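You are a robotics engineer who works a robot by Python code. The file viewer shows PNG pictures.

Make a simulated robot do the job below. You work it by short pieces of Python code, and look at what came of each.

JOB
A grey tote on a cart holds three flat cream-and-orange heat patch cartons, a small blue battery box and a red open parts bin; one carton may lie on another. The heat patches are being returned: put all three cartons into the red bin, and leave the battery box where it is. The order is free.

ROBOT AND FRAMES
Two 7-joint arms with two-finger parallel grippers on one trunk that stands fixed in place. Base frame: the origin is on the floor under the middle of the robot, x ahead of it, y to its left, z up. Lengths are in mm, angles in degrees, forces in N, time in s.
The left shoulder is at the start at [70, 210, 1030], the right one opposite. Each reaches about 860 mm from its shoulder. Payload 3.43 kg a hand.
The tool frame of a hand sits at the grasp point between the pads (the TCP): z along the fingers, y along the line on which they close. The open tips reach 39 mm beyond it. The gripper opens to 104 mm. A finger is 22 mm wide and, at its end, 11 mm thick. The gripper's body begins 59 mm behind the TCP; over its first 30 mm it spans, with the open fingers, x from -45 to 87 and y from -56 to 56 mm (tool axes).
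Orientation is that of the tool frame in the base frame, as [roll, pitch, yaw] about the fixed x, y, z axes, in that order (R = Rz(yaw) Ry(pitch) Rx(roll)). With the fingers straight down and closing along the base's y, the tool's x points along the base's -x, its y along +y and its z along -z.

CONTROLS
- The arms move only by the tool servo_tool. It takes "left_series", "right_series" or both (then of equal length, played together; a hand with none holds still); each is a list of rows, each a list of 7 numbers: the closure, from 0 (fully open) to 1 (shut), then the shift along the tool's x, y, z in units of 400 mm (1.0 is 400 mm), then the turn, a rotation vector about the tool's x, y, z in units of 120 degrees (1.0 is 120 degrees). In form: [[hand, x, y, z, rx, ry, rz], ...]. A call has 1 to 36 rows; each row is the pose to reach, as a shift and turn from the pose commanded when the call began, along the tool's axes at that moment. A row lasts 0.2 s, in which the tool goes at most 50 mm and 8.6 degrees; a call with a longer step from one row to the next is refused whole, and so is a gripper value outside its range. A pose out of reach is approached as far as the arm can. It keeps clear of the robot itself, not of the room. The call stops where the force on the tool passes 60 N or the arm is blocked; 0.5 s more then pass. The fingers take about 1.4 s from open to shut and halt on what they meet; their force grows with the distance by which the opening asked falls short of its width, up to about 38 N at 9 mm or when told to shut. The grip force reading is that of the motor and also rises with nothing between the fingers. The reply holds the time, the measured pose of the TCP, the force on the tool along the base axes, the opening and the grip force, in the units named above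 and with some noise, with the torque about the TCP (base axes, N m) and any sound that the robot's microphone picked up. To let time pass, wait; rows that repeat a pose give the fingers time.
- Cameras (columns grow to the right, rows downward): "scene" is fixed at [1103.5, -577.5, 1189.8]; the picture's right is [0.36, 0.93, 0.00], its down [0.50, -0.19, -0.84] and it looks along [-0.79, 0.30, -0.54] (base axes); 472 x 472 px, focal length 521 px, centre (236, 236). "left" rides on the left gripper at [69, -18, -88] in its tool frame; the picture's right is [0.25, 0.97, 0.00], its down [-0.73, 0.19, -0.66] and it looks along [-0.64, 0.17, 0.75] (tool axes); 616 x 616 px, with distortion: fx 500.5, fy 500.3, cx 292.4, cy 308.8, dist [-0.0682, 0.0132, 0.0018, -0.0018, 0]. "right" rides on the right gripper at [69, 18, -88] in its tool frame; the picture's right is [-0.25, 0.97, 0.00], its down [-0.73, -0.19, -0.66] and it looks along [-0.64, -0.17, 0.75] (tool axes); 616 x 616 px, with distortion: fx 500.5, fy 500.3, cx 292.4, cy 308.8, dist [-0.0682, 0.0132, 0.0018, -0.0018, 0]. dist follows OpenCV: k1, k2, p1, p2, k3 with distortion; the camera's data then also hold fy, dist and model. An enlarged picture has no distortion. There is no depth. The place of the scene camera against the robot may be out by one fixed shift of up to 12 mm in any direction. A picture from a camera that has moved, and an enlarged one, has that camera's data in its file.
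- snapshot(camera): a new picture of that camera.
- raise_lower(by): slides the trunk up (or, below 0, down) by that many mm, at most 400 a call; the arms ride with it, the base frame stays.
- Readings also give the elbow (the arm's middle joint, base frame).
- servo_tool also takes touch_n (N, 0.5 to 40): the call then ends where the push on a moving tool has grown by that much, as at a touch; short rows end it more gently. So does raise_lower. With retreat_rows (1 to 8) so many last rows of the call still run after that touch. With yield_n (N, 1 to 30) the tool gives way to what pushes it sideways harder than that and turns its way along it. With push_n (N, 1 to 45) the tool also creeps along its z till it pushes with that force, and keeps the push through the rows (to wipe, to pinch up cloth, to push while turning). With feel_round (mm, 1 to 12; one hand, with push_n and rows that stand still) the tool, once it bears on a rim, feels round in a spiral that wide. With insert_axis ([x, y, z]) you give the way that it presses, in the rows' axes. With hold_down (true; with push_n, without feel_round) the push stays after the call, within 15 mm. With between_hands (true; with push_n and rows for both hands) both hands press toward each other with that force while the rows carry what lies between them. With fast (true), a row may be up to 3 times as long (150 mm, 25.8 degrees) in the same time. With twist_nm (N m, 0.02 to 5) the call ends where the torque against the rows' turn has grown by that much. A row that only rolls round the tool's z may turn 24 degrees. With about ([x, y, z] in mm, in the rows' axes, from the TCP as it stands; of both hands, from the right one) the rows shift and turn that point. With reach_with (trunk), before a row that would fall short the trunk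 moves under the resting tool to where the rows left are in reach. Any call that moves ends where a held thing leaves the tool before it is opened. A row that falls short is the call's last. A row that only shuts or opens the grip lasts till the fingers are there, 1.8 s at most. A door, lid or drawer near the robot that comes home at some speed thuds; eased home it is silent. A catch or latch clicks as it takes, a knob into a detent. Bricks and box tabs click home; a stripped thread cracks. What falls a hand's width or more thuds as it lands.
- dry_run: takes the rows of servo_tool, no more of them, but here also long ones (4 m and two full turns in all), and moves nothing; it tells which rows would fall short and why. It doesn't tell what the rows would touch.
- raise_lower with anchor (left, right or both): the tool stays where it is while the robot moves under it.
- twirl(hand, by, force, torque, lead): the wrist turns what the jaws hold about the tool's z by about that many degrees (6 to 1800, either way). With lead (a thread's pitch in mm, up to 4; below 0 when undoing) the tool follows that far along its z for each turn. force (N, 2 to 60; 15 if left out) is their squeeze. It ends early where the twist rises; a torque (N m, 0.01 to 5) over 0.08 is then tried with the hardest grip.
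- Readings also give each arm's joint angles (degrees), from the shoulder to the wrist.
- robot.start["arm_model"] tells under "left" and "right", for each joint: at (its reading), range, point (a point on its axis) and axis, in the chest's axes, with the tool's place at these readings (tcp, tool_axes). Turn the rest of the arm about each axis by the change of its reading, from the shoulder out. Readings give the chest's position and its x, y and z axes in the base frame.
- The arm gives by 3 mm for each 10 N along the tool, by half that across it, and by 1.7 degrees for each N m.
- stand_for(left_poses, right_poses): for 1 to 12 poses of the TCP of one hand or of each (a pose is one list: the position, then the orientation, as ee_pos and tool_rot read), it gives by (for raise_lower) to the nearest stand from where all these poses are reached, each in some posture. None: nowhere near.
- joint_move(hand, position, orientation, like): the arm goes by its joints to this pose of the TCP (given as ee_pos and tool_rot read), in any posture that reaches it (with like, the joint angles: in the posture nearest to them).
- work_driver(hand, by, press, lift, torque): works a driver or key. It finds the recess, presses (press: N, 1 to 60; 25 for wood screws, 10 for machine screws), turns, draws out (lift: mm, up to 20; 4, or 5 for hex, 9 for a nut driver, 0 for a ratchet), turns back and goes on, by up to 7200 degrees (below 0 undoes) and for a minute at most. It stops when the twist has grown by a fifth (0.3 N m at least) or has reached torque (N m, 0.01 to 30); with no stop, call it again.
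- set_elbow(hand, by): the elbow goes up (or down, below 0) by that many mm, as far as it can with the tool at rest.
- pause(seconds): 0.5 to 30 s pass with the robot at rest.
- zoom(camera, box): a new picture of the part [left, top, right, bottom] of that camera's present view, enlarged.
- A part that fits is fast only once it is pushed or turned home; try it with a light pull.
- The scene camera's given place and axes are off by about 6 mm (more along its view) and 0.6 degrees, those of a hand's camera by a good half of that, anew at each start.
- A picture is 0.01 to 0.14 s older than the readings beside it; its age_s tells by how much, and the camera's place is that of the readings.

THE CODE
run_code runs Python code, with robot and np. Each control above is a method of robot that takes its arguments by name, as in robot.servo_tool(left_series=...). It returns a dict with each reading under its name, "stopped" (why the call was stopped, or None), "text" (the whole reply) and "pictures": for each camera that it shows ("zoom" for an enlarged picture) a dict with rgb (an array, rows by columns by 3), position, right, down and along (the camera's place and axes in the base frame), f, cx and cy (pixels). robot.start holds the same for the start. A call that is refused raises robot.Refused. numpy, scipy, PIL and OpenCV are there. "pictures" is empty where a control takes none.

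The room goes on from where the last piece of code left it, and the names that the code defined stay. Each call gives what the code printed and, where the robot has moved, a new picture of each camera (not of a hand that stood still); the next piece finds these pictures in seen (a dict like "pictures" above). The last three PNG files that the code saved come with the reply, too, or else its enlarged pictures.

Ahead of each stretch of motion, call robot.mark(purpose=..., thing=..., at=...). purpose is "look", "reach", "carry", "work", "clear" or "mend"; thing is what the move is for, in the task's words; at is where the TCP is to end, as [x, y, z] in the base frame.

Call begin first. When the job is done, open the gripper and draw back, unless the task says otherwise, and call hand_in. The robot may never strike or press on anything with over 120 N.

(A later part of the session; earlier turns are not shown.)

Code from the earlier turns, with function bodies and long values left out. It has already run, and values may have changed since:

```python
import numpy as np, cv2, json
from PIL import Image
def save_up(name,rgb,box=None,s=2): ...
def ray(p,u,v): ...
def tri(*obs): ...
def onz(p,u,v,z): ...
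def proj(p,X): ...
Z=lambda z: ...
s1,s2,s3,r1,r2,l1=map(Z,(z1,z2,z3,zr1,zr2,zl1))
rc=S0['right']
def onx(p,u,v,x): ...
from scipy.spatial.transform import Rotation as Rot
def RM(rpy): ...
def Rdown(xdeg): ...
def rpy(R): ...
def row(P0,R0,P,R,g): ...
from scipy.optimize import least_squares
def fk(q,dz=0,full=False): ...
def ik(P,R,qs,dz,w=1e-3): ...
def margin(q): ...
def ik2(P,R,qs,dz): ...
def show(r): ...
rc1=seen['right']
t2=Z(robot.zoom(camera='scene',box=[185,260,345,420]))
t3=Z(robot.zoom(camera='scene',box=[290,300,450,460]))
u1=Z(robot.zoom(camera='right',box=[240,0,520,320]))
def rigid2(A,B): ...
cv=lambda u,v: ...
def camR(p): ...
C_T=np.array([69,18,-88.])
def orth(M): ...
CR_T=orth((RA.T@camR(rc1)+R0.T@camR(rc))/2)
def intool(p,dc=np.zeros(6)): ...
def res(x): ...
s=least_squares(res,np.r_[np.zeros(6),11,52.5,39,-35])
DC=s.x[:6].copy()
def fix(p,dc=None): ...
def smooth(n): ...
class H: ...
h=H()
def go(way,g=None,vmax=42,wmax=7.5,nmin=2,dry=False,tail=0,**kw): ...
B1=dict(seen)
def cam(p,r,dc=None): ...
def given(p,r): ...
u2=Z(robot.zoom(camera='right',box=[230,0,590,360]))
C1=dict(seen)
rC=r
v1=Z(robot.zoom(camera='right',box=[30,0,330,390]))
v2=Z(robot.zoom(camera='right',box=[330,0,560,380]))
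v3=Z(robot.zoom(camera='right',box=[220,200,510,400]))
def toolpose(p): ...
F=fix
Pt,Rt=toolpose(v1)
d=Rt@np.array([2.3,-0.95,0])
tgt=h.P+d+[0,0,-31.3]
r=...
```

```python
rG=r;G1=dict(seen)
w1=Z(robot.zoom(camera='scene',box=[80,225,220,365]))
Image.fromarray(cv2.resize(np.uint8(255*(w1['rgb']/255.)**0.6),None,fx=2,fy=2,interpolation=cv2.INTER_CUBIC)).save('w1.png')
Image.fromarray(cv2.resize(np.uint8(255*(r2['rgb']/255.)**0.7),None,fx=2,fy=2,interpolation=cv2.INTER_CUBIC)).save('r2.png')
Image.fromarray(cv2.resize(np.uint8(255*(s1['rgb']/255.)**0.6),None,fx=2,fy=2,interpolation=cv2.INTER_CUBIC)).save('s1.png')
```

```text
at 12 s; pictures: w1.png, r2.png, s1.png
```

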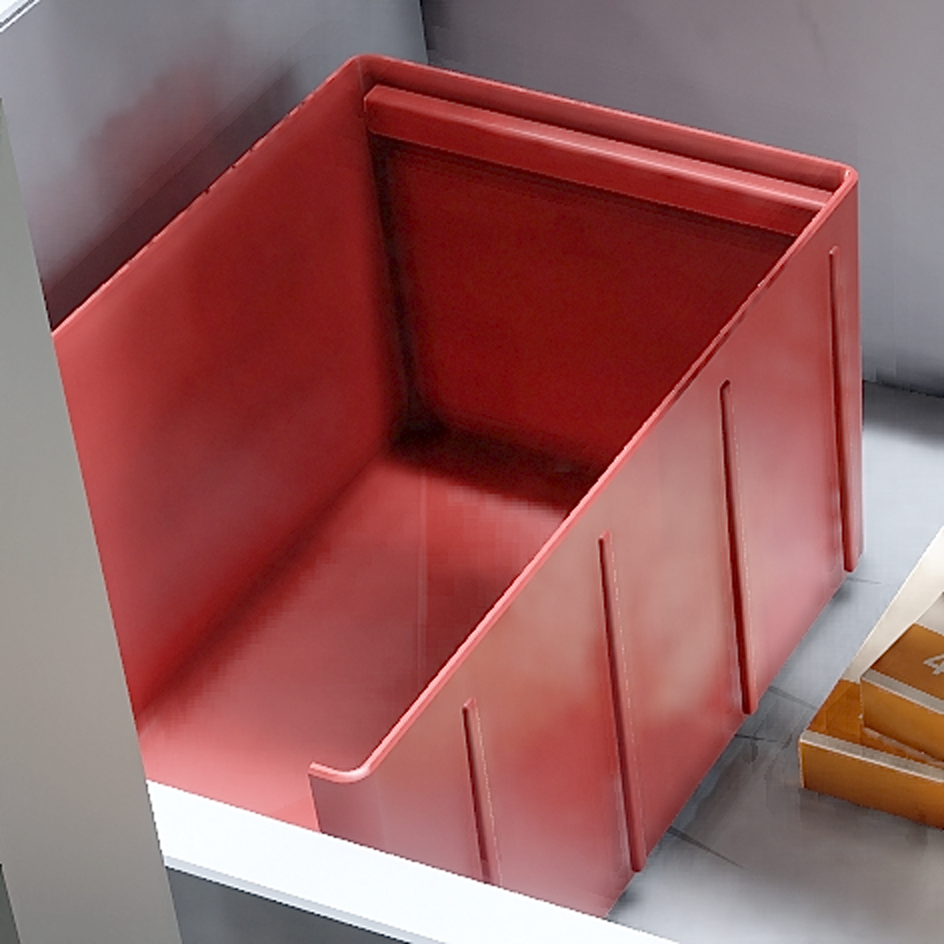

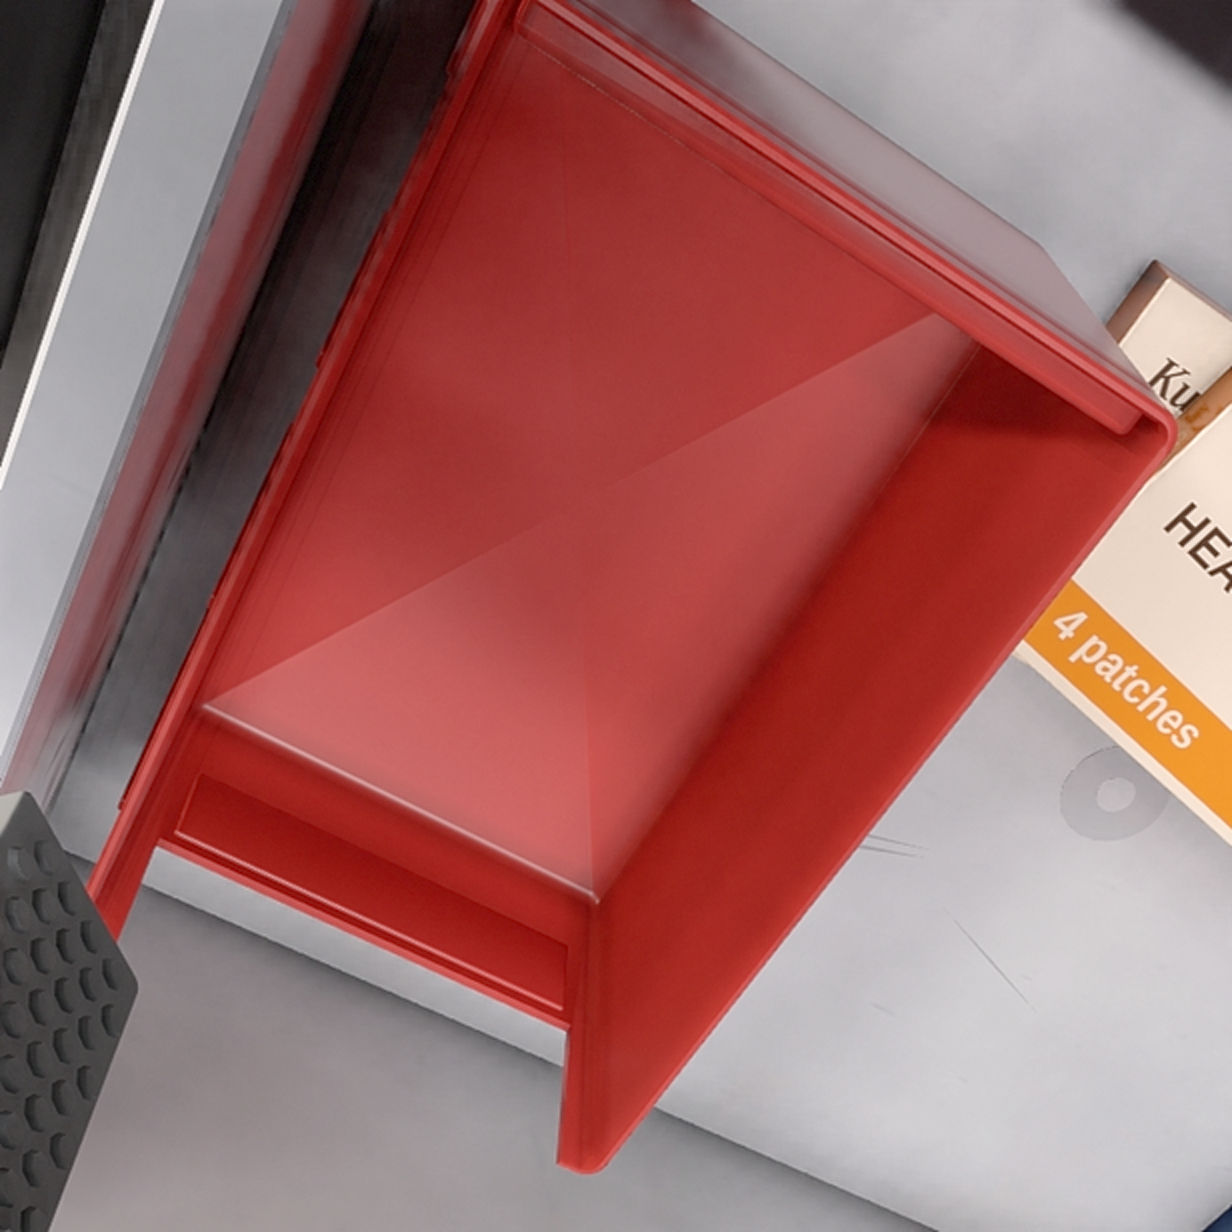

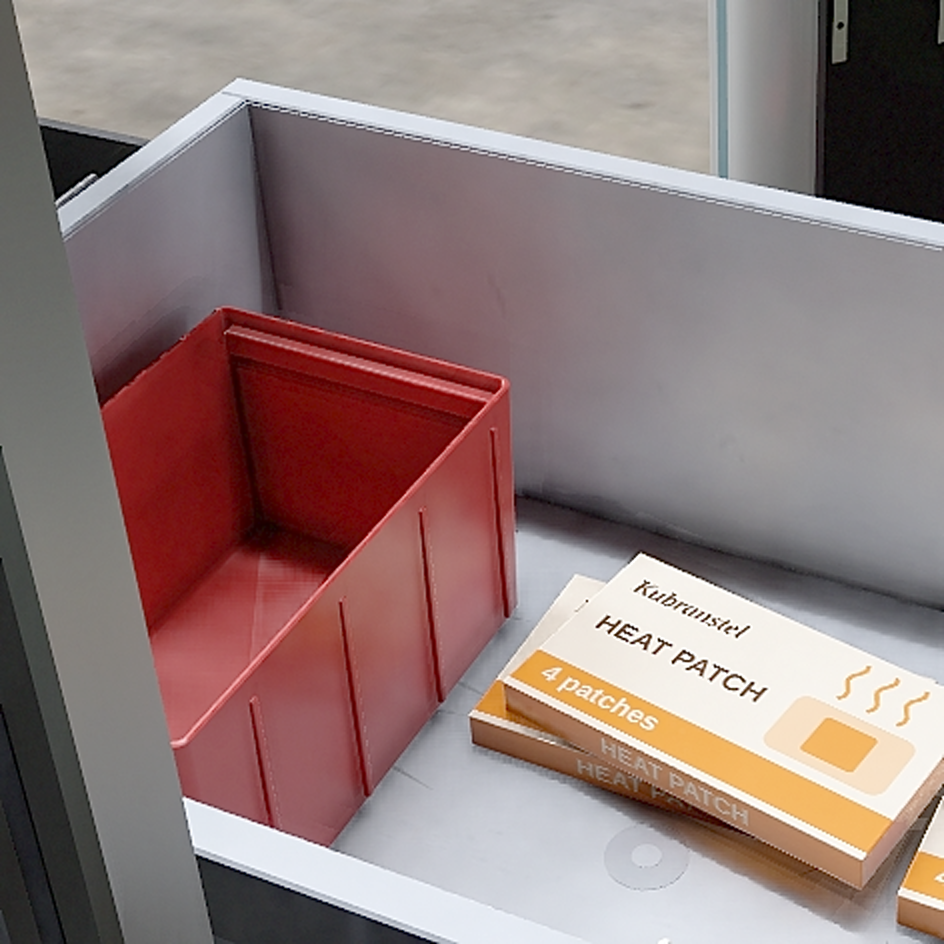

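```python
B1r=B1['right']
PTS={
'tFR':[(s2,352,320,0,'s'),(r1,330,548,0,'h'),(t2,341,317,1,'s'),(u1,161,324,1,'h'),(u2,123,349,1,'h'),(v3,39,473,1,'h')],
'tBR':[(s2,443,204,0,'s'),(t2,421,205,1,'s'),(u1,395,260,1,'h'),(u2,358,288,1,'h'),(v3,513,387,1,'h')],
'tBL':[(s2,185,91,0,'s'),(r1,281,119,0,'h'),(t2,160,100,1,'s')],
'lBL':[(s2,137,106,0,'s'),(r1,192,76,0,'h'),(t2,110,116,1,'s')],
'lBR':[(u1,425,155,1,'h'),(u2,388,184,1,'h'),(v3,581,190,1,'h')],
'wash':[(s2,190,318,0,'s'),(r1,154,432,0,'h'),(t2,176,320,1,'s'),(u1,53,102,1,'h'),(u2,16,131,1,'h'),(v1,233,297,1,'h')],
'sFR':[(s3,405,345,0,'s'),(t3,405,329,1,'s'),(u1,310,594,1,'h'),(u2,268,593,1,'h')],
'sBR':[(s3,436,196,0,'s'),(t3,424,186,1,'s'),(u1,489,532,1,'h'),(u2,442,538,1,'h')],
'sBL':[(t3,112,103,1,'s'),(u1,398,232,1,'h'),(u2,360,259,1,'h'),(v3,515,312,1,'h')],
'floorc':[(rc,498,401.5,0,'h'),(rc1,234,360,1,'h'),(B1r,229,398,1,'h')],
'binB':[(s1,254,190,0,'s'),(r2,588,212,0,'h'),(w1,427,85,1,'s')],
'binF':[(r2,279,580,0,'h'),(w1,155,385,1,'s')],
'binFc':[(s1,89,373,0,'s'),(r2,297,585,0,'h'),(w1,178,388,1,'s')],
}
names=list(PTS)
def fixs(p,ds):
    q=dict(p);R=orth(camR(p))@Rot.from_rotvec(ds[3:],degrees=True).as_matrix()
    q.update(position=np.array(p['position'])+ds[:3],right=R[:,0],down=R[:,1],along=R[:,2]);return q
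def to0(X,m):
    c=np.array([560,-360,0]);R=Rot.from_euler('z',-m[2],degrees=True).as_matrix()
    return R@(X-c)+c-[m[0],m[1],0]
def to1(X,m):
    c=np.array([560,-360,0]);R=Rot.from_euler('z',m[2],degrees=True).as_matrix()
    return R@(X+[m[0],m[1],0]-c)+c
def resBA(x):
    o=list(res(x[:10]));dc=x[:6];ds=x[10:16];m=x[16:19];X=x[19:].reshape(-1,3)
    for n,Xi in zip(names,X):
        for p,u,v,st,k in PTS[n]:
            q=fix(p,dc) if k=='h' else fixs(p,ds)
            o+=list((proj(q,Xi if st else to0(Xi,m))-(u,v))/(p['f']/500)/0.7)
    return np.r_[o,ds[:3]/7,ds[3:]/0.5]
X0=[]
for n in names:
    p,u,v,st,k=PTS[n][-1];X0.append(onz(p,u,v,695 if n.startswith('bin') else 590))
sB=least_squares(resBA,np.r_[s.x,np.zeros(6),-6,37,1.5,np.ravel(X0)],loss='soft_l1')
print(sB.x[:10].round(2),sB.x[10:16].round(2),sB.x[16:19].round(2),np.sqrt((sB.fun**2).mean()))
for n,X in zip(names,sB.x[19:].reshape(-1,3)): print(n,X.round(1))
DC2=sB.x[:6].copy();DS=sB.x[10:16].copy();M=sB.x[16:19].copy()
```

```text
[  0.58  -2.42   2.08   0.2    0.14  -0.23  10.69  52.75  38.31 -30.96] [-9.04  1.27 -6.59 -0.16 -0.44  0.02] [-6.29 36.67  1.63] 1.0163508178777163
tFR [ 618.7 -298.8  602.1]
tBR [ 561.2 -221.8  602.3]
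tBL [ 425.4 -323.1  601.4]
lBL [ 409.9 -349.   584.8]
lBR [ 526.3 -225.7  585.2]
wash [ 562.9 -365.   569.1]
sFR [ 740.8 -163.2  586.4]
sBR [670.7 -97.4 587.6]
sBL [ 556.1 -219.1  584.1]
floorc [ 874.3 -283.7  578.7]
binB [ 402.1 -372.1  691.3]
binF [ 564.  -537.3  691.4]
binFc [ 570.2 -529.   690.9]
at 12 s; pictures: none, as the robot has not moved
```

```python
hr=fix(r2,DC2);sw=fixs(w1,DS)
h2=lambda u,v:((u+.5)/2-.5,(v+.5)/2-.5)
pa=[to1(onz(hr,*h2(*uv),691.3),M) for uv in [(1170,465),(1010,660),(860,842),(625,1145)]]   # +a wall outer rim edge
print('+a outer',np.round(pa,1).tolist())
dirb=pa[-1]-pa[0];ang=np.degrees(np.arctan2(dirb[1],dirb[0]));print(ang)
eb=np.array([np.cos(np.radians(ang)),np.sin(np.radians(ang)),0]);ea=np.array([-eb[1],eb[0],0])
ab=lambda X:(round(float(X@ea),1),round(float(X@eb),1))
print([ab(x) for x in pa])
print('-a outer',[ab(to1(onz(hr,*h2(*uv),691.3),M)) for uv in [(478,0),(330,345),(222,595),(88,888)]])
print('back outer',[ab(to1(onz(hr,*h2(*uv),691.3),M)) for uv in [(560,0),(1160,404)]])
print('ledge',[ab(to1(onz(hr,*h2(*uv),680),M)) for uv in [(520,30),(1122,433)]])
print('floor',[ab(to1(onz(hr,*h2(*uv),573),M)) for uv in [(200,706),(600,902),(975,350),(515,60)]])
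print('front lip',[[ab(to1(onz(hr,*h2(*uv),zz),M)) for uv in [(157,847),(566,1029)]] for zz in (620,630,640)])
print('front end',ab(to1(onz(hr,279,580,691.3),M)))
print('scene: +a outer',[ab(onz(sw,*h2(*uv),691.3)) for uv in [(858,182),(620,470),(372,768)]],'-a outer',[ab(onz(sw,*h2(*uv),691.3)) for uv in [(350,60),(200,195),(55,328)]],'back',[ab(onz(sw,*h2(*uv),691.3)) for uv in [(380,55),(845,165)]])
```

```text
+a outer [[409.8, -373.5, 691.3], [444.5, -407.4, 691.3], [482.5, -444.8, 691.3], [562.5, -518.7, 691.3]]
-43.559286181137466
[(11.7, 554.4), (11.1, 602.9), (10.2, 656.1), (11.7, 765.1)]
-a outer [(-140.1, 554.6), (-138.7, 617.7), (-137.7, 674.6), (-137.7, 758.9)]
back outer [(-128.4, 547.6), (2.1, 546.5)]
ledge [(-131.8, 556.7), (4.3, 556.2)]
floor [(-129.3, 772.6), (5.9, 772.7), (3.5, 577.0), (-127.0, 580.3)]
front lip [[(-124.9, 791.4), (4.9, 789.9)], [(-125.3, 784.2), (1.3, 782.7)], [(-125.7, 776.9), (-2.4, 775.5)]]
front end (-0.7, 779.1)
scene: +a outer [(10.1, 551.3), (10.3, 672.7), (10.2, 773.6)] -a outer [(-136.7, 551.9), (-137.1, 619.0), (-136.7, 677.9)] back [(-130.8, 546.7), (3.8, 545.9)]
at 12 s; pictures: none, as the robot has not moved
```

```python
BA_,BB_=-63.4,664.;AZB=360+ang
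binP=lambda z,da=0,db=0:(BA_+da)*ea+(BB_+db)*eb+[0,0,z]
cp=np.array([[x,y,43] for x in np.linspace(-85,85,9) for y in(-49,49)]+[[x,y,43] for x in(-85,85) for y in(-25,0,25)]+[[x,y,39] for x in(-11,11) for y in(-65,65)])
Wc=to1(np.array([251.8-5,-466.3-4,0]),M);tb=np.array([np.cos(np.radians(-42.1)),np.sin(np.radians(-42.1)),0]);ta=np.array([-tb[1],tb[0],0])
def check(Y,pts=cp):
    for y in Y:
        R=Rot.from_rotvec(y[3:],degrees=True).as_matrix()@h.R;W=pts@R.T+y[:3]
        print(y[:3].round(0),'az',np.degrees(np.arctan2(R[1,0],R[0,0])).round(0),'bottom',W[:,2].min().round(0),'gap to bin +a',((W@ea).min()-11).round(0),'tote near',((W-Wc)@tb).min().round(0),'tote -a',((W-Wc)@ta).min().round(0),'+a',(568-((W-Wc)@ta).max()).round(0))
way=[(h.P+[0,0,45],218),(h.P+[-2,-14,112],236),([482,-412,764],283),(binP(757,12,-6),313),(binP(745),AZB)]
Y=go(way,dry=True);check(Y)
```

```text
17 every row is in reach
[ 519. -313.  644.] az -143.0 bottom 601.0 gap to bin +a 28.0 tote near 52.0 tote -a 189.0 +a 194.0
[ 519. -313.  671.] az -142.0 bottom 628.0 gap to bin +a 28.0 tote near 52.0 tote -a 189.0 +a 194.0
[ 518. -316.  709.] az -137.0 bottom 666.0 gap to bin +a 30.0 tote near 54.0 tote -a 190.0 +a 200.0
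[ 518. -322.  732.] az -130.0 bottom 689.0 gap to bin +a 25.0 tote near 57.0 tote -a 187.0 +a 207.0
[ 517. -328.  744.] az -123.0 bottom 701.0 gap to bin +a 14.0 tote near 61.0 tote -a 177.0 +a 208.0
[ 514. -337.  750.] az -115.0 bottom 707.0 gap to bin +a 3.0 tote near 59.0 tote -a 165.0 +a 212.0
[ 510. -349.  755.] az -108.0 bottom 712.0 gap to bin +a -10.0 tote near 56.0 tote -a 151.0 +a 222.0
[ 505. -362.  758.] az -101.0 bottom 715.0 gap to bin +a -23.0 tote near 54.0 tote -a 138.0 +a 234.0
[ 498. -376.  761.] az -94.0 bottom 718.0 gap to bin +a -37.0 tote near 54.0 tote -a 124.0 +a 250.0
[ 491. -391.  763.] az -87.0 bottom 720.0 gap to bin +a -50.0 tote near 55.0 tote -a 110.0 +a 268.0
[ 484. -407.  764.] az -79.0 bottom 721.0 gap to bin +a -61.0 tote near 58.0 tote -a 98.0 +a 289.0
[ 477. -423.  764.] az -72.0 bottom 721.0 gap to bin +a -72.0 tote near 62.0 tote -a 87.0 +a 311.0
[ 467. -440.  763.] az -65.0 bottom 720.0 gap to bin +a -85.0 tote near 67.0 tote -a 74.0 +a 337.0
[ 456. -458.  762.] az -58.0 bottom 719.0 gap to bin +a -97.0 tote near 74.0 tote -a 61.0 +a 366.0
[ 446. -479.  759.] az -51.0 bottom 716.0 gap to bin +a -117.0 tote near 84.0 tote -a 43.0 +a 393.0
[ 440. -495.  755.] az -46.0 bottom 712.0 gap to bin +a -132.0 tote near 93.0 tote -a 28.0 +a 409.0
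[ 437. -504.  745.] az -44.0 bottom 702.0 gap to bin +a -139.0 tote near 99.0 tote -a 20.0 +a 417.0
at 12 s; pictures: scene
```

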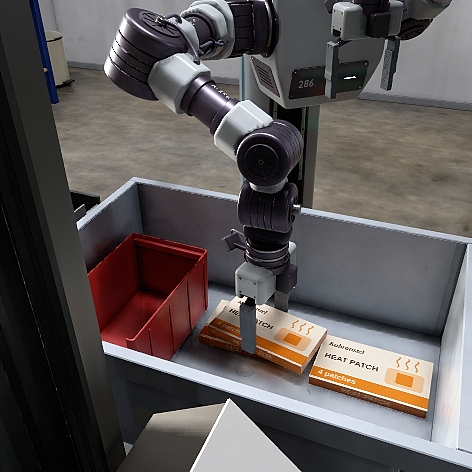

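```python
robot.mark(purpose='carry',thing='top heat patch carton',at=binP(617).round(1).tolist())
r=go(way)
```

```text
{'stopped': None, 'time_s': 15.9, 'right_ee_pos': [439.1, -504.5, 742.5], 'right_tool_rot': [-180.0, 0.2, -43.8], 'right_force': [-0.4, -0.4, -0.5], 'right_ft_torque': [0.0, -0.02, -0.02], 'right_width': 95.8, 'right_gripper_force': 19.8, 'right_joint angles': [131.1, 64.8, -143.3, 92.5, -74.3, 15.6, -24.1], 'right_elbow': [212.2, -522.9, 1066.7], 'chest position': [2.1, -2.0, 975.1]}
at 16 s; pictures: scene, right
```

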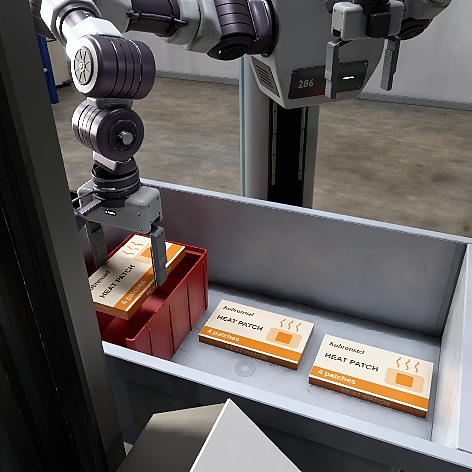

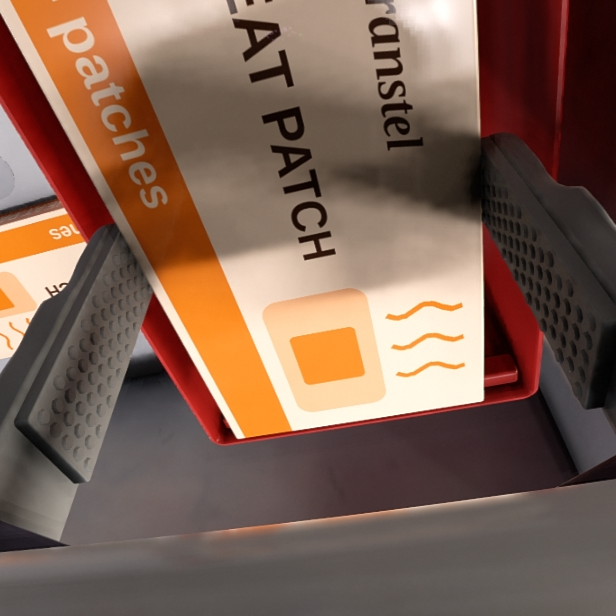

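```python
D1=dict(seen);rD=r
x1=Z(robot.zoom(camera='right',box=[0,90,360,450]))
x2=Z(robot.zoom(camera='right',box=[300,0,616,420]))
x3=Z(robot.zoom(camera='scene',box=[70,190,230,350]))
for n,p in (('x1',x1),('x2',x2),('x3',x3)):
    Image.fromarray(cv2.resize(np.uint8(255*(p['rgb']/255.)**0.6),None,fx=2,fy=2,interpolation=cv2.INTER_CUBIC)).save(n+'.png')
```

```text
at 16 s; pictures: x1.png, x2.png, x3.png
```

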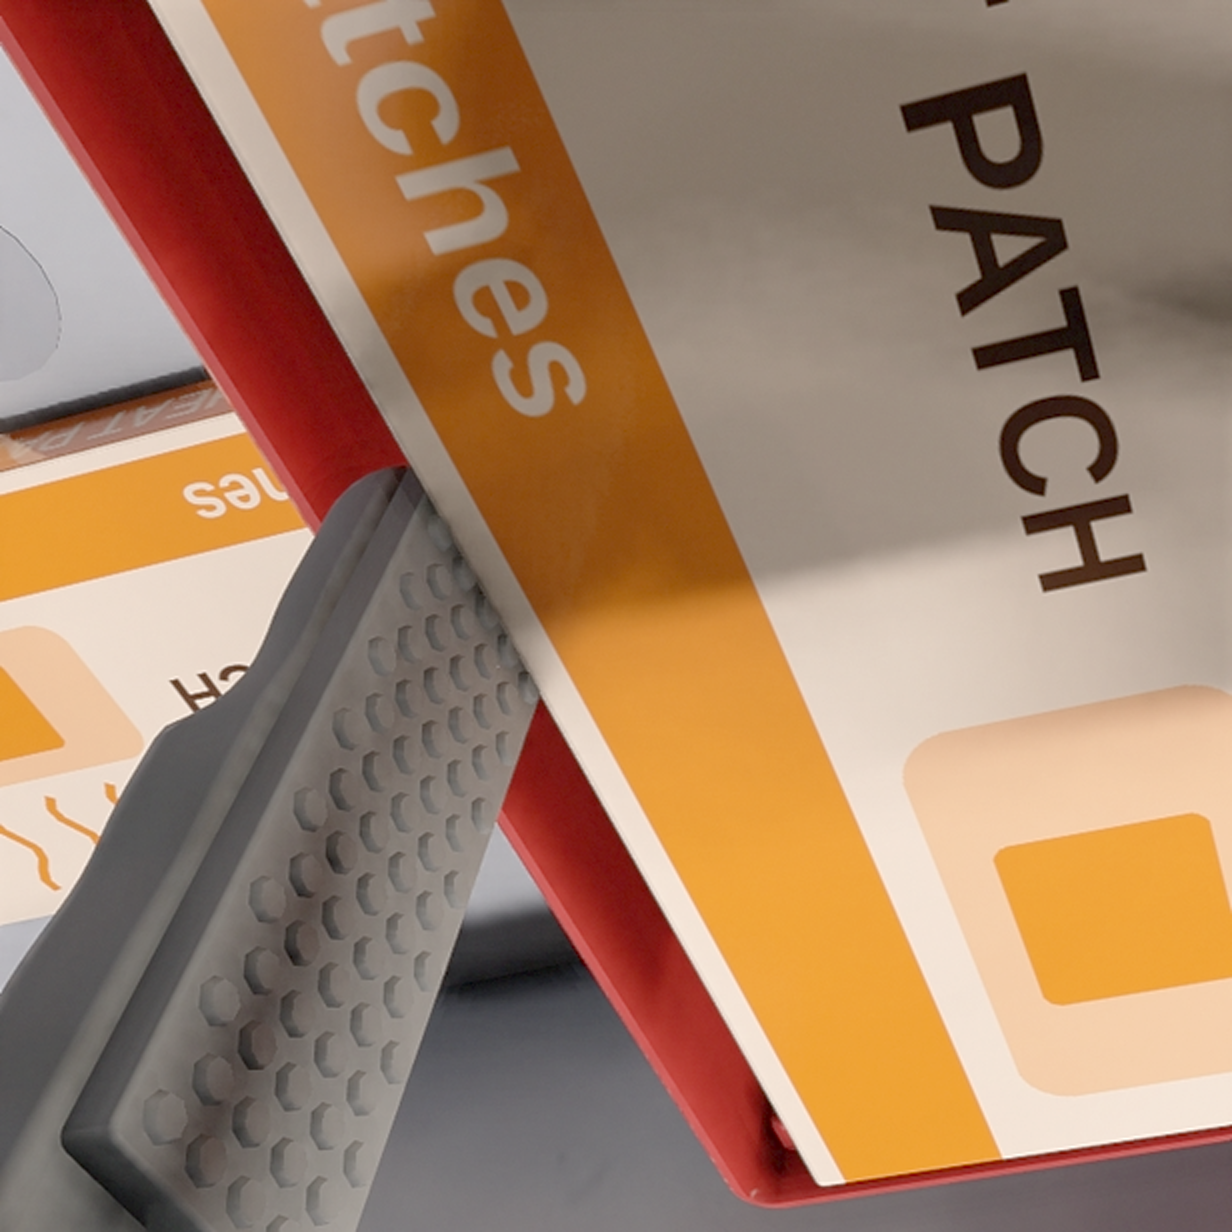

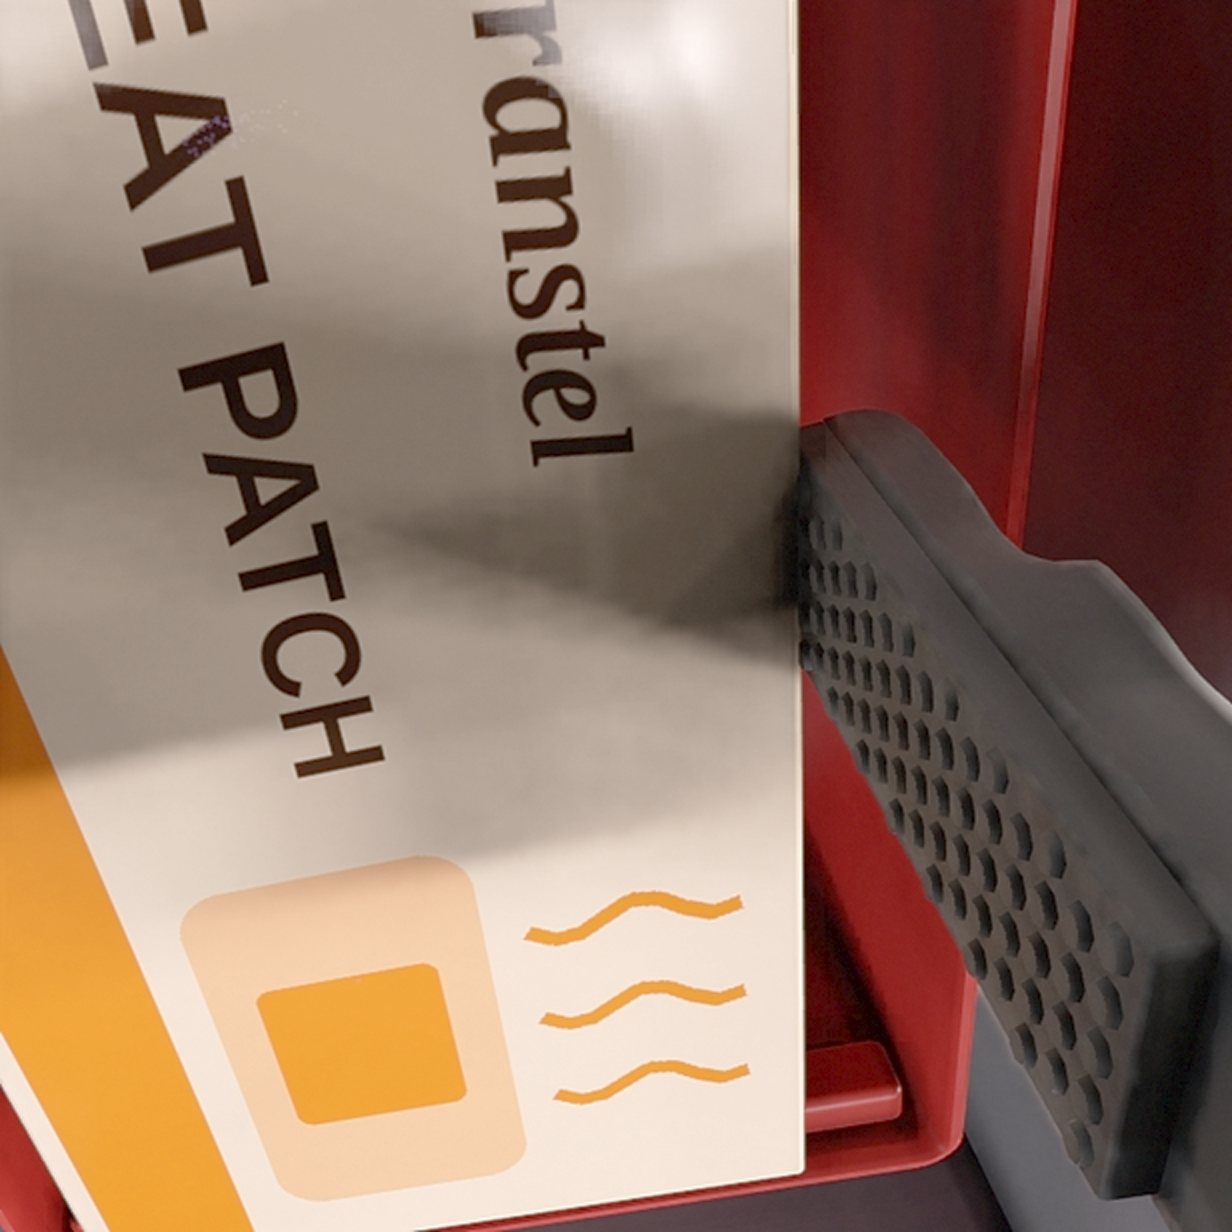

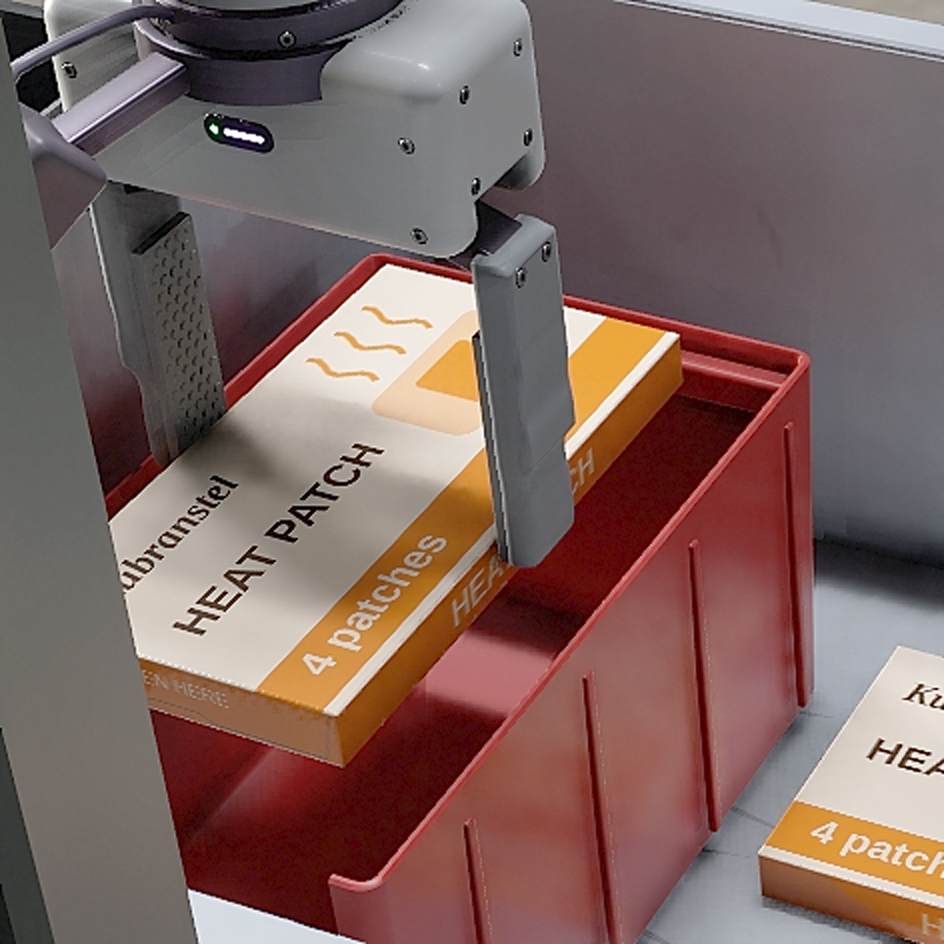

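```python
Pt,Rt=toolpose(x1);print(Pt,rpy(Rt))
for dc in (DC,DC2):
  for zz in (690,693):
    f=lambda p,uv:(Rt.T@(onz(fix(p,dc),*h2(*uv),zz)-Pt)).round(1)[:2].tolist()
    print(zz,'L outer',[f(x1,uv) for uv in [(0,33),(214,382),(497,828),(735,1190)]],'R outer',[f(x2,uv) for uv in [(1075,0),(1025,530),(975,990),(962,1135)]],'R inner',[f(x2,uv) for uv in [(1055,0),(1007,530)]],'back',f(x1,(800,1207)),f(x2,(920,1166)))
# carton in hand
for dc in (DC,DC2):
    q=intool(x1,dc);q2=intool(x2,dc)
    for zz in (26,28):
        print([onz(q,*h2(*uv),zz).tolist() for uv in [(148,0),(818,1186)]],[onz(q2,*h2(*uv),zz).tolist() for uv in [(799,0),(805,1171)]])
```

```text
[ 438.13180148 -504.68360195  742.580962  ] [-179.96, 0.22, -43.78]
690 L outer [[47.8, -73.7], [15.8, -74.1], [-42.7, -73.6], [-116.3, -72.1]] R outer [[34.9, 76.8], [-14.2, 77.2], [-84.1, 77.0], [-115.7, 77.2]] R inner [[35.3, 75.1], [-13.8, 75.4]] back [-122.6, -64.4] [-121.8, 71.5]
693 L outer [[48.2, -71.8], [17.0, -72.1], [-40.4, -71.7], [-112.4, -70.2]] R outer [[35.6, 75.4], [-12.5, 75.9], [-80.9, 75.6], [-111.8, 75.9]] R inner [[36.0, 73.9], [-12.0, 74.1]] back [-118.4, -62.7] [-117.7, 70.3]
690 L outer [[47.6, -73.2], [15.6, -73.7], [-43.3, -73.8], [-117.7, -72.5]] R outer [[34.6, 76.6], [-14.7, 77.2], [-85.0, 77.1], [-117.1, 77.6]] R inner [[35.0, 75.0], [-14.2, 75.4]] back [-124.1, -64.9] [-123.3, 71.7]
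693 L outer [[48.0, -71.3], [16.8, -71.8], [-40.9, -71.8], [-113.7, -70.6]] R outer [[35.3, 75.3], [-12.8, 75.8], [-81.6, 75.8], [-113.0, 76.2]] R inner [[35.7, 73.7], [-12.4, 74.0]] back [-119.8, -63.2] [-119.1, 70.5]
[[51.2, -46.2, 26.0], [-82.1, -45.6, 26.0]] [[46.0, 46.9, 26.0], [-82.4, 46.6, 26.0]]
[[50.9, -47.3, 28.0], [-84.8, -46.7, 28.0]] [[45.6, 47.5, 28.0], [-85.1, 47.2, 28.0]]
[[51.2, -45.8, 26.0], [-82.9, -45.8, 26.0]] [[45.9, 46.9, 26.0], [-83.2, 46.8, 26.0]]
[[50.8, -46.9, 28.0], [-85.6, -46.9, 28.0]] [[45.5, 47.4, 28.0], [-85.9, 47.3, 28.0]]
at 16 s; pictures: none, as the robot has not moved
```

```python
d=Rt@np.array([-1.0,1.6,0]);d[2]=0
BINXY=(Pt+d)[:2].copy();AZB=316.5;print(BINXY)
Pb=h.P+d
r=go([([Pb[0],Pb[1],725],AZB),([Pb[0],Pb[1],629],AZB)],vmax=28)
if not r['stopped'] and np.linalg.norm(r['right_force'])<4:
    r=go([([Pb[0],Pb[1],610],AZB)],vmax=4,touch_n=3)
```

```text
[ 436.30276262 -505.14686096]
{'stopped': None, 'time_s': 17.8, 'right_ee_pos': [437.8, -506.2, 627.3], 'right_tool_rot': [-179.9, 0.1, -43.3], 'right_force': [-0.3, -0.2, -1.5], 'right_ft_torque': [-0.01, -0.02, 0.01], 'right_width': 95.8, 'right_gripper_force': 20.0, 'right_joint angles': [104.4, 67.6, -127.9, 88.0, -65.5, 6.2, -26.6], 'right_elbow': [228.8, -529.6, 994.7], 'chest position': [2.4, -1.5, 972.9]}
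{'stopped': "stopped in row 6 (right hand): the force on the tool changed by as much as was asked; the commanded pose now lies on the row's line, as far along as the tool got", 'time_s': 19.5, 'right_ee_pos': [437.6, -504.6, 617.0], 'right_tool_rot': [-180.0, 0.1, -43.3], 'right_force': [1.7, 0.3, 0.6], 'right_ft_torque': [-0.02, 0.05, -0.01], 'right_width': 95.8, 'right_gripper_force': 19.3, 'right_joint angles': [102.3, 67.0, -127.8, 87.4, -63.8, 5.9, -26.4], 'right_elbow': [229.3, -529.5, 987.7], 'chest position': [2.2, -1.3, 972.8]}
at 20 s; pictures: scene, right
```

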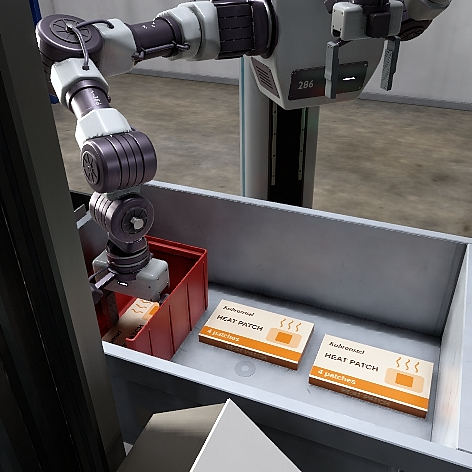

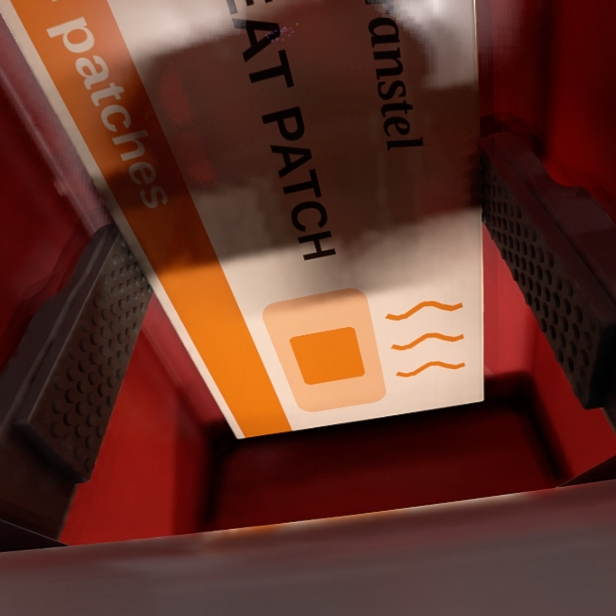

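```python
y1=Z(robot.zoom(camera='scene',box=[185,260,345,420]))
y2=Z(robot.zoom(camera='scene',box=[290,300,450,460]))
fpts=np.array([[x,y,z] for x in(-11,11) for y in(-65,-52,52,65) for z in (39,20,0,-30,-59)]+[[x,y,-59] for x in(-45,20,87) for y in(-56,0,56)])
def boxgap(W):
    # distance of points to the bin's walls (as thin boxes)
    A=W@ea;B=W@eb;Zz=W[:,2];ds=[]
    for a0,a1,b0,b1 in [(7.5,13,546,779),(-140,-134.5,546,779),(-138,11,546,557)]:
        ds.append(np.sqrt(np.maximum(np.maximum(a0-A,A-a1),0)**2+np.maximum(np.maximum(b0-B,B-b1),0)**2+np.maximum(Zz-693,0)**2))
    return np.min(ds)
def check(Y,pts):
    for y in Y:
        R=Rot.from_rotvec(y[3:],degrees=True).as_matrix()@h.R;W=pts@R.T+y[:3];Wl=W[W[:,2]<770]
        t=[((Wl-Wc)@tb).min().round(0),((Wl-Wc)@ta).min().round(0),(568-((Wl-Wc)@ta).max()).round(0)] if len(Wl) else None
        print(y[:3].round(0),'az',np.degrees(np.arctan2(R[1,0],R[0,0])).round(0),'bottom',W[:,2].min().round(0),'bin gap',boxgap(W).round(0),'tote',t)
bx,by=h.P[:2]
way=[([bx,by,726],AZB),([bx+5,by+10,750],310),([472,-420,757],270),([500,-335,725],232),([504,-319.5,646],226.7)]
Y=go(way,dry=True);check(Y,fpts)
Image.fromarray(y1['rgb']).save('y1.png');Image.fromarray(y2['rgb']).save('y2.png')
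```

```text
18 every row is in reach
[ 438. -505.  631.] az -43.0 bottom 592.0 bin gap 5.0 tote [np.float64(140.0), np.float64(19.0), np.float64(418.0)]
[ 438. -505.  659.] az -43.0 bottom 620.0 bin gap 5.0 tote [np.float64(140.0), np.float64(19.0), np.float64(418.0)]
[ 438. -505.  700.] az -43.0 bottom 661.0 bin gap 5.0 tote [np.float64(140.0), np.float64(19.0), np.float64(418.0)]
[ 439. -501.  740.] az -46.0 bottom 701.0 bin gap 9.0 tote [np.float64(170.0), np.float64(23.0), np.float64(414.0)]
[ 445. -489.  751.] az -53.0 bottom 712.0 bin gap 19.0 tote [np.float64(158.0), np.float64(35.0), np.float64(401.0)]
[ 451. -476.  754.] az -61.0 bottom 715.0 bin gap 22.0 tote [np.float64(146.0), np.float64(49.0), np.float64(389.0)]
[ 456. -463.  755.] az -68.0 bottom 716.0 bin gap 25.0 tote [np.float64(133.0), np.float64(65.0), np.float64(377.0)]
[ 461. -449.  756.] az -76.0 bottom 717.0 bin gap 30.0 tote [np.float64(121.0), np.float64(82.0), np.float64(366.0)]
[ 467. -434.  757.] az -83.0 bottom 718.0 bin gap 37.0 tote [np.float64(110.0), np.float64(100.0), np.float64(355.0)]
[ 472. -419.  757.] az -90.0 bottom 718.0 bin gap 28.0 tote [np.float64(99.0), np.float64(120.0), np.float64(345.0)]
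[ 478. -404.  756.] az -98.0 bottom 717.0 bin gap 24.0 tote [np.float64(88.0), np.float64(141.0), np.float64(336.0)]
[ 483. -388.  753.] az -105.0 bottom 714.0 bin gap 21.0 tote [np.float64(79.0), np.float64(163.0), np.float64(327.0)]
[ 489. -371.  748.] az -113.0 bottom 709.0 bin gap 26.0 tote [np.float64(70.0), np.float64(186.0), np.float64(318.0)]
[ 494. -354.  740.] az -120.0 bottom 701.0 bin gap 46.0 tote [np.float64(61.0), np.float64(210.0), np.float64(310.0)]
[ 500. -336.  726.] az -128.0 bottom 687.0 bin gap 72.0 tote [np.float64(53.0), np.float64(235.0), np.float64(301.0)]
[ 503. -325.  687.] az -132.0 bottom 648.0 bin gap 54.0 tote [np.float64(49.0), np.float64(174.0), np.float64(261.0)]
[ 504. -321.  660.] az -133.0 bottom 621.0 bin gap 30.0 tote [np.float64(47.0), np.float64(177.0), np.float64(257.0)]
[ 504. -320.  646.] az -133.0 bottom 607.0 bin gap 20.0 tote [np.float64(46.0), np.float64(178.0), np.float64(255.0)]
at 20 s; pictures: scene, y1.png, y2.png
```

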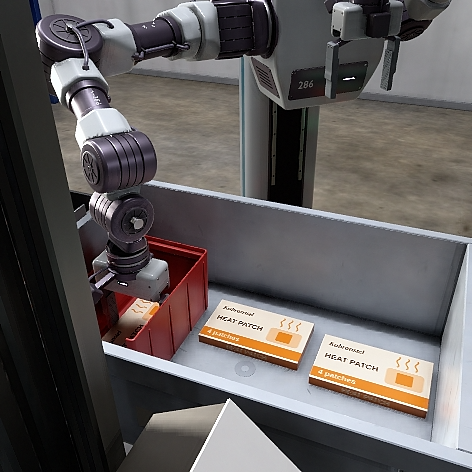

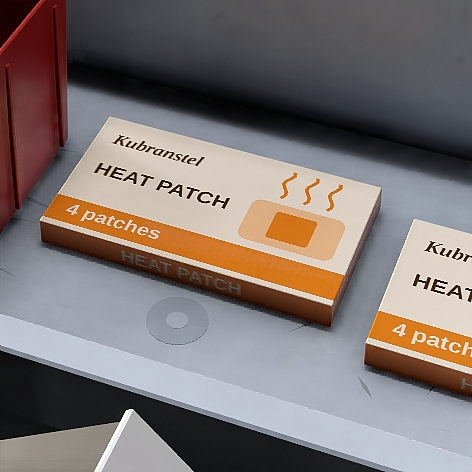

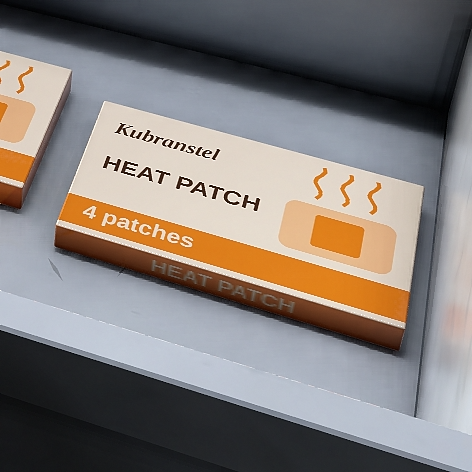

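```python
def carton(p,uvs,z):
    Q=np.array([onz(fixs(p,DS),*uv,z) for uv in uvs]) # BL,FL,FR,BR
    dl=(Q[2]-Q[1]+Q[3]-Q[0])/2;ds=(Q[1]-Q[0]+Q[2]-Q[3])/2
    return Q.mean(0).round(1),round(np.degrees(np.arctan2(dl[1],dl[0])),1),np.linalg.norm(dl).round(1),np.linalg.norm(ds).round(1)
c2=carton(y1,[(110,116),(41,218),(333,305),(382,187)],585.5);c3=carton(y2,[(104,100),(55,225),(405,329),(424,186)],585.5);print(c2,c3)
robot.mark(purpose='clear',thing='top heat patch carton',at=[bx,by,740])
r=robot.servo_tool(right_series=[[0.015,0,0,0,0,0,0]]);h.g=0.015;show(r)
if r['right_width']>100 and np.linalg.norm(r['right_force'])<4:
    az=180+c2[1];cc=c2[0]+3*ta
    way[-1]=([cc[0],cc[1],646],az)
    robot.mark(purpose='reach',thing='second heat patch carton',at=[cc[0],cc[1],613])
    r=go(way,g=lambda t:0.015 if t<0.25 else 0.0)
```

```text
(array([ 503. , -320. ,  585.5]), np.float64(47.0), np.float64(169.0), np.float64(96.2)) (array([ 647.2, -191.8,  585.5]), np.float64(47.2), np.float64(169.9), np.float64(97.8))
{'stopped': None, 'time_s': 20.1, 'right_ee_pos': [437.3, -505.1, 616.5], 'right_tool_rot': [179.8, 0.3, -43.4], 'right_force': [-0.1, 0.5, 0.5], 'right_mean force': [-0.02, 0.72, 0.66], 'right_ft_torque': [0.0, 0.01, 0.0], 'right_width': 101.9, 'right_gripper_force': 0.1, 'right_joint angles': [102.2, 67.0, -127.8, 87.3, -63.8, 6.0, -26.5], 'right_elbow': [229.3, -529.5, 987.7], 'chest position': [2.3, -1.5, 972.8]}
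{'stopped': None, 'time_s': 24.1, 'right_ee_pos': [505.0, -319.4, 645.4], 'right_tool_rot': [179.8, 0.1, -133.0], 'right_force': [-1.1, -0.5, 0.0], 'right_ft_torque': [0.0, 0.01, -0.02], 'right_width': 101.9, 'right_gripper_force': 0.0, 'right_joint angles': [101.3, 45.6, -120.9, 96.4, -66.4, 5.3, 92.7], 'right_elbow': [335.5, -443.7, 1005.2], 'chest position': [3.2, -2.1, 971.2]}
at 24 s; pictures: scene, right
```

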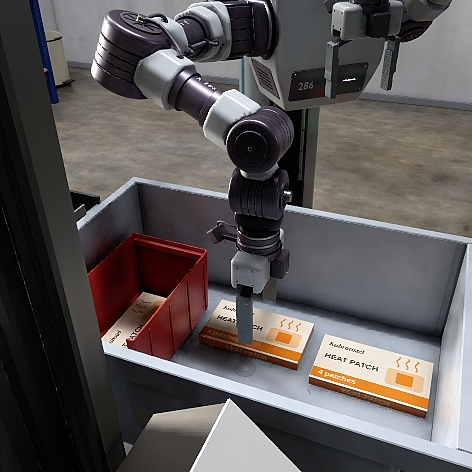

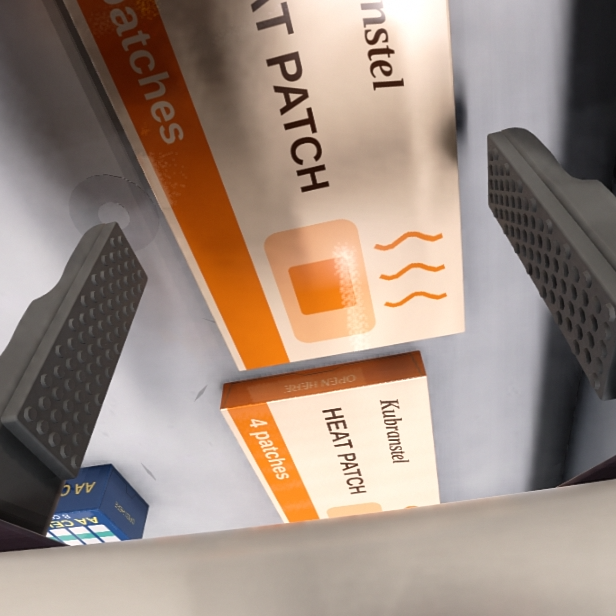

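```python
E1=dict(seen);rE=r
e1=Z(robot.zoom(camera='right',box=[30,0,330,390]))
e2=Z(robot.zoom(camera='right',box=[330,0,560,380]))
e3=Z(robot.zoom(camera='right',box=[200,280,480,540]))
```

```text
at 24 s; pictures: 064_zoom.png, 065_zoom.png, 066_zoom.png
```

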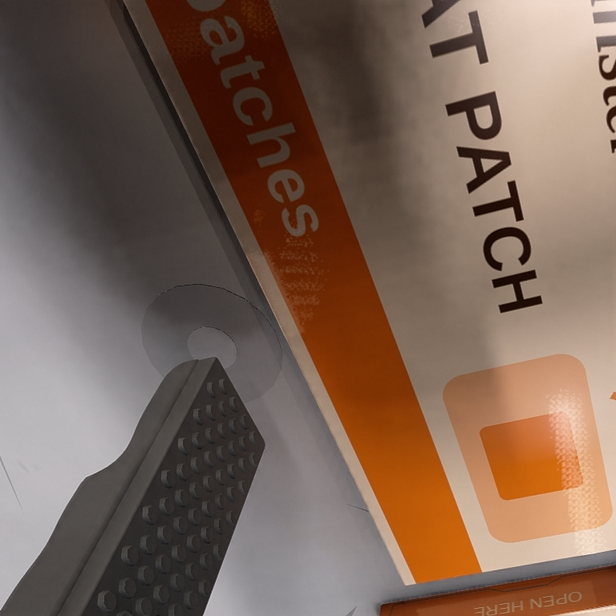

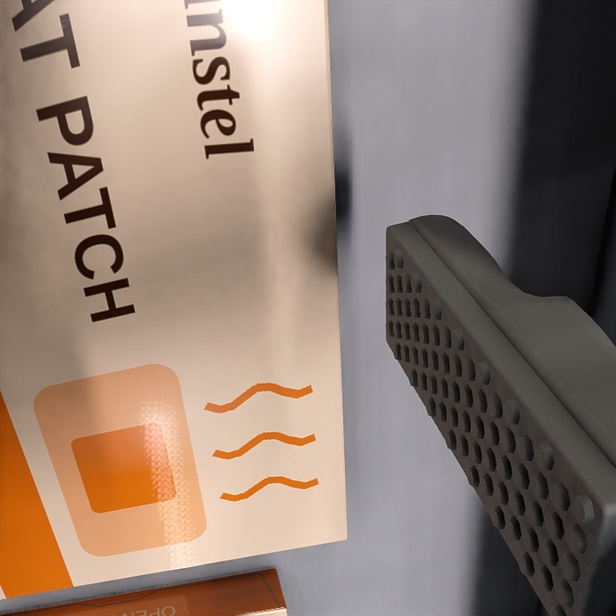

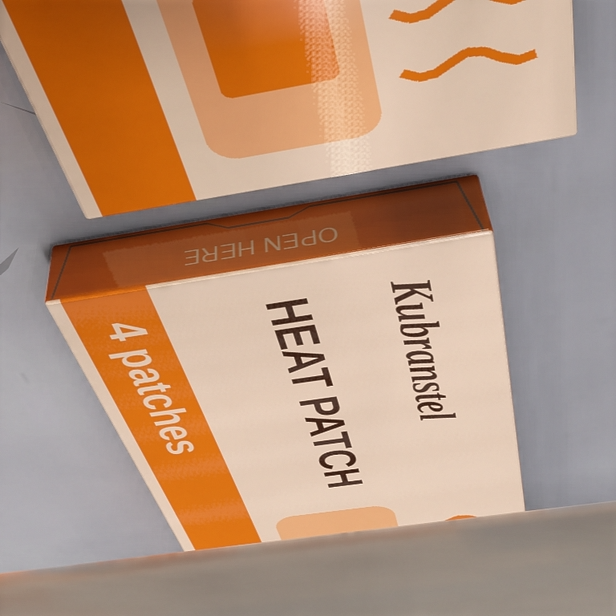

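```python
Pt,Rt=toolpose(e1);print(Pt,rpy(Rt))
for dc in (DC,DC2):
  for zz in (585,587,589):
    f=lambda p,uv:(Rt.T@(onz(fix(p,dc),*uv,zz)-Pt)).round(1)[:2].tolist()
    print(zz,'L',[f(e1,uv) for uv in [(124,0),(243,246),(324,420),(404,584)]],'R',[f(e2,uv) for uv in [(326,0),(337,280),(347,540)]])
for dc in (DC,DC2):
    print('single end',[onz(fix(e3,dc),*uv,586.5) for uv in [(46,303),(492,229),(184,551),(525,510)]],[onz(fix(e3,dc),*uv,570.5) for uv in [(51,248),(479,175)]])
```

```text
[ 505.60392427 -318.56373255  645.35920027] [179.85, 0.0, -132.91]
585 L [[64.7, -47.2], [21.7, -47.1], [-21.7, -47.5], [-80.3, -47.3]] R [[40.3, 49.0], [-8.6, 48.8], [-82.1, 48.6]]
587 L [[64.7, -46.4], [22.4, -46.2], [-20.6, -46.7], [-78.3, -46.4]] R [[40.6, 48.5], [-7.5, 48.4], [-80.0, 48.1]]
589 L [[64.8, -45.5], [23.0, -45.3], [-19.3, -45.8], [-76.3, -45.5]] R [[41.1, 48.1], [-6.5, 47.9], [-78.0, 47.7]]
585 L [[64.3, -46.8], [21.4, -46.8], [-22.2, -47.5], [-81.2, -47.5]] R [[39.9, 48.9], [-9.0, 48.9], [-83.0, 48.7]]
587 L [[64.4, -45.9], [22.1, -45.9], [-20.9, -46.6], [-79.2, -46.6]] R [[40.4, 48.5], [-7.9, 48.4], [-80.8, 48.3]]
589 L [[64.4, -45.2], [22.7, -45.1], [-19.7, -45.7], [-77.1, -45.7]] R [[40.7, 48.0], [-6.8, 48.0], [-78.8, 47.8]]
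single end [array([ 621.6, -286.5,  586.5]), array([ 552.6, -222.2,  586.5]), array([ 699.4, -203. ,  586.5]), array([ 631. , -138.3,  586.5])] [array([ 622.5, -286.8,  570.5]), array([ 552.9, -221.1,  570.5])]
single end [array([ 622.7, -285.9,  586.5]), array([ 553.3, -221.3,  586.5]), array([ 702.5, -201. ,  586.5]), array([ 633.4, -135.7,  586.5])] [array([ 623.6, -286.1,  570.5]), array([ 553.7, -220.2,  570.5])]
at 24 s; pictures: none, as the robot has not moved
```

```python
d=Rt@np.array([1.5,1.05,0]);d[2]=0
tgt=h.P+d+[0,0,-32.6];print(tgt)
robot.mark(purpose='reach',thing='second heat patch carton',at=tgt.round(1).tolist())
r=go([(h.P+d+[0,0,-12],226.9),(tgt,226.9)],vmax=8,touch_n=4)
if not r['stopped']:
    r=robot.servo_tool(right_series=[[0.135,0,0,0,0,0,0]]*2);h.g=0.135;show(r)
```

```text
[ 503.22094816 -318.15774658  613.4       ]
{'stopped': None, 'time_s': 26.1, 'right_ee_pos': [503.3, -317.2, 614.6], 'right_tool_rot': [179.8, 0.1, -133.0], 'right_force': [0.7, -0.1, 0.4], 'right_ft_torque': [0.01, 0.0, -0.02], 'right_width': 101.9, 'right_gripper_force': 0.1, 'right_joint angles': [97.1, 45.2, -121.0, 94.8, -63.5, 2.8, 91.9], 'right_elbow': [339.3, -441.9, 988.4], 'chest position': [3.1, -2.0, 971.2]}
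{'stopped': None, 'time_s': 27.0, 'right_ee_pos': [503.5, -316.8, 614.2], 'right_tool_rot': [179.7, 0.2, -133.4], 'right_force': [0.2, 0.5, -0.4], 'right_mean force': [0.0, 0.08, 0.19], 'right_ft_torque': [-0.07, -0.02, 0.02], 'right_width': 96.1, 'right_gripper_force': 21.9, 'right_joint angles': [97.0, 45.1, -120.9, 94.6, -63.5, 2.9, 92.3], 'right_elbow': [341.0, -445.9, 989.7], 'chest position': [3.1, -2.0, 971.2]}
at 27 s; pictures: scene, right
```

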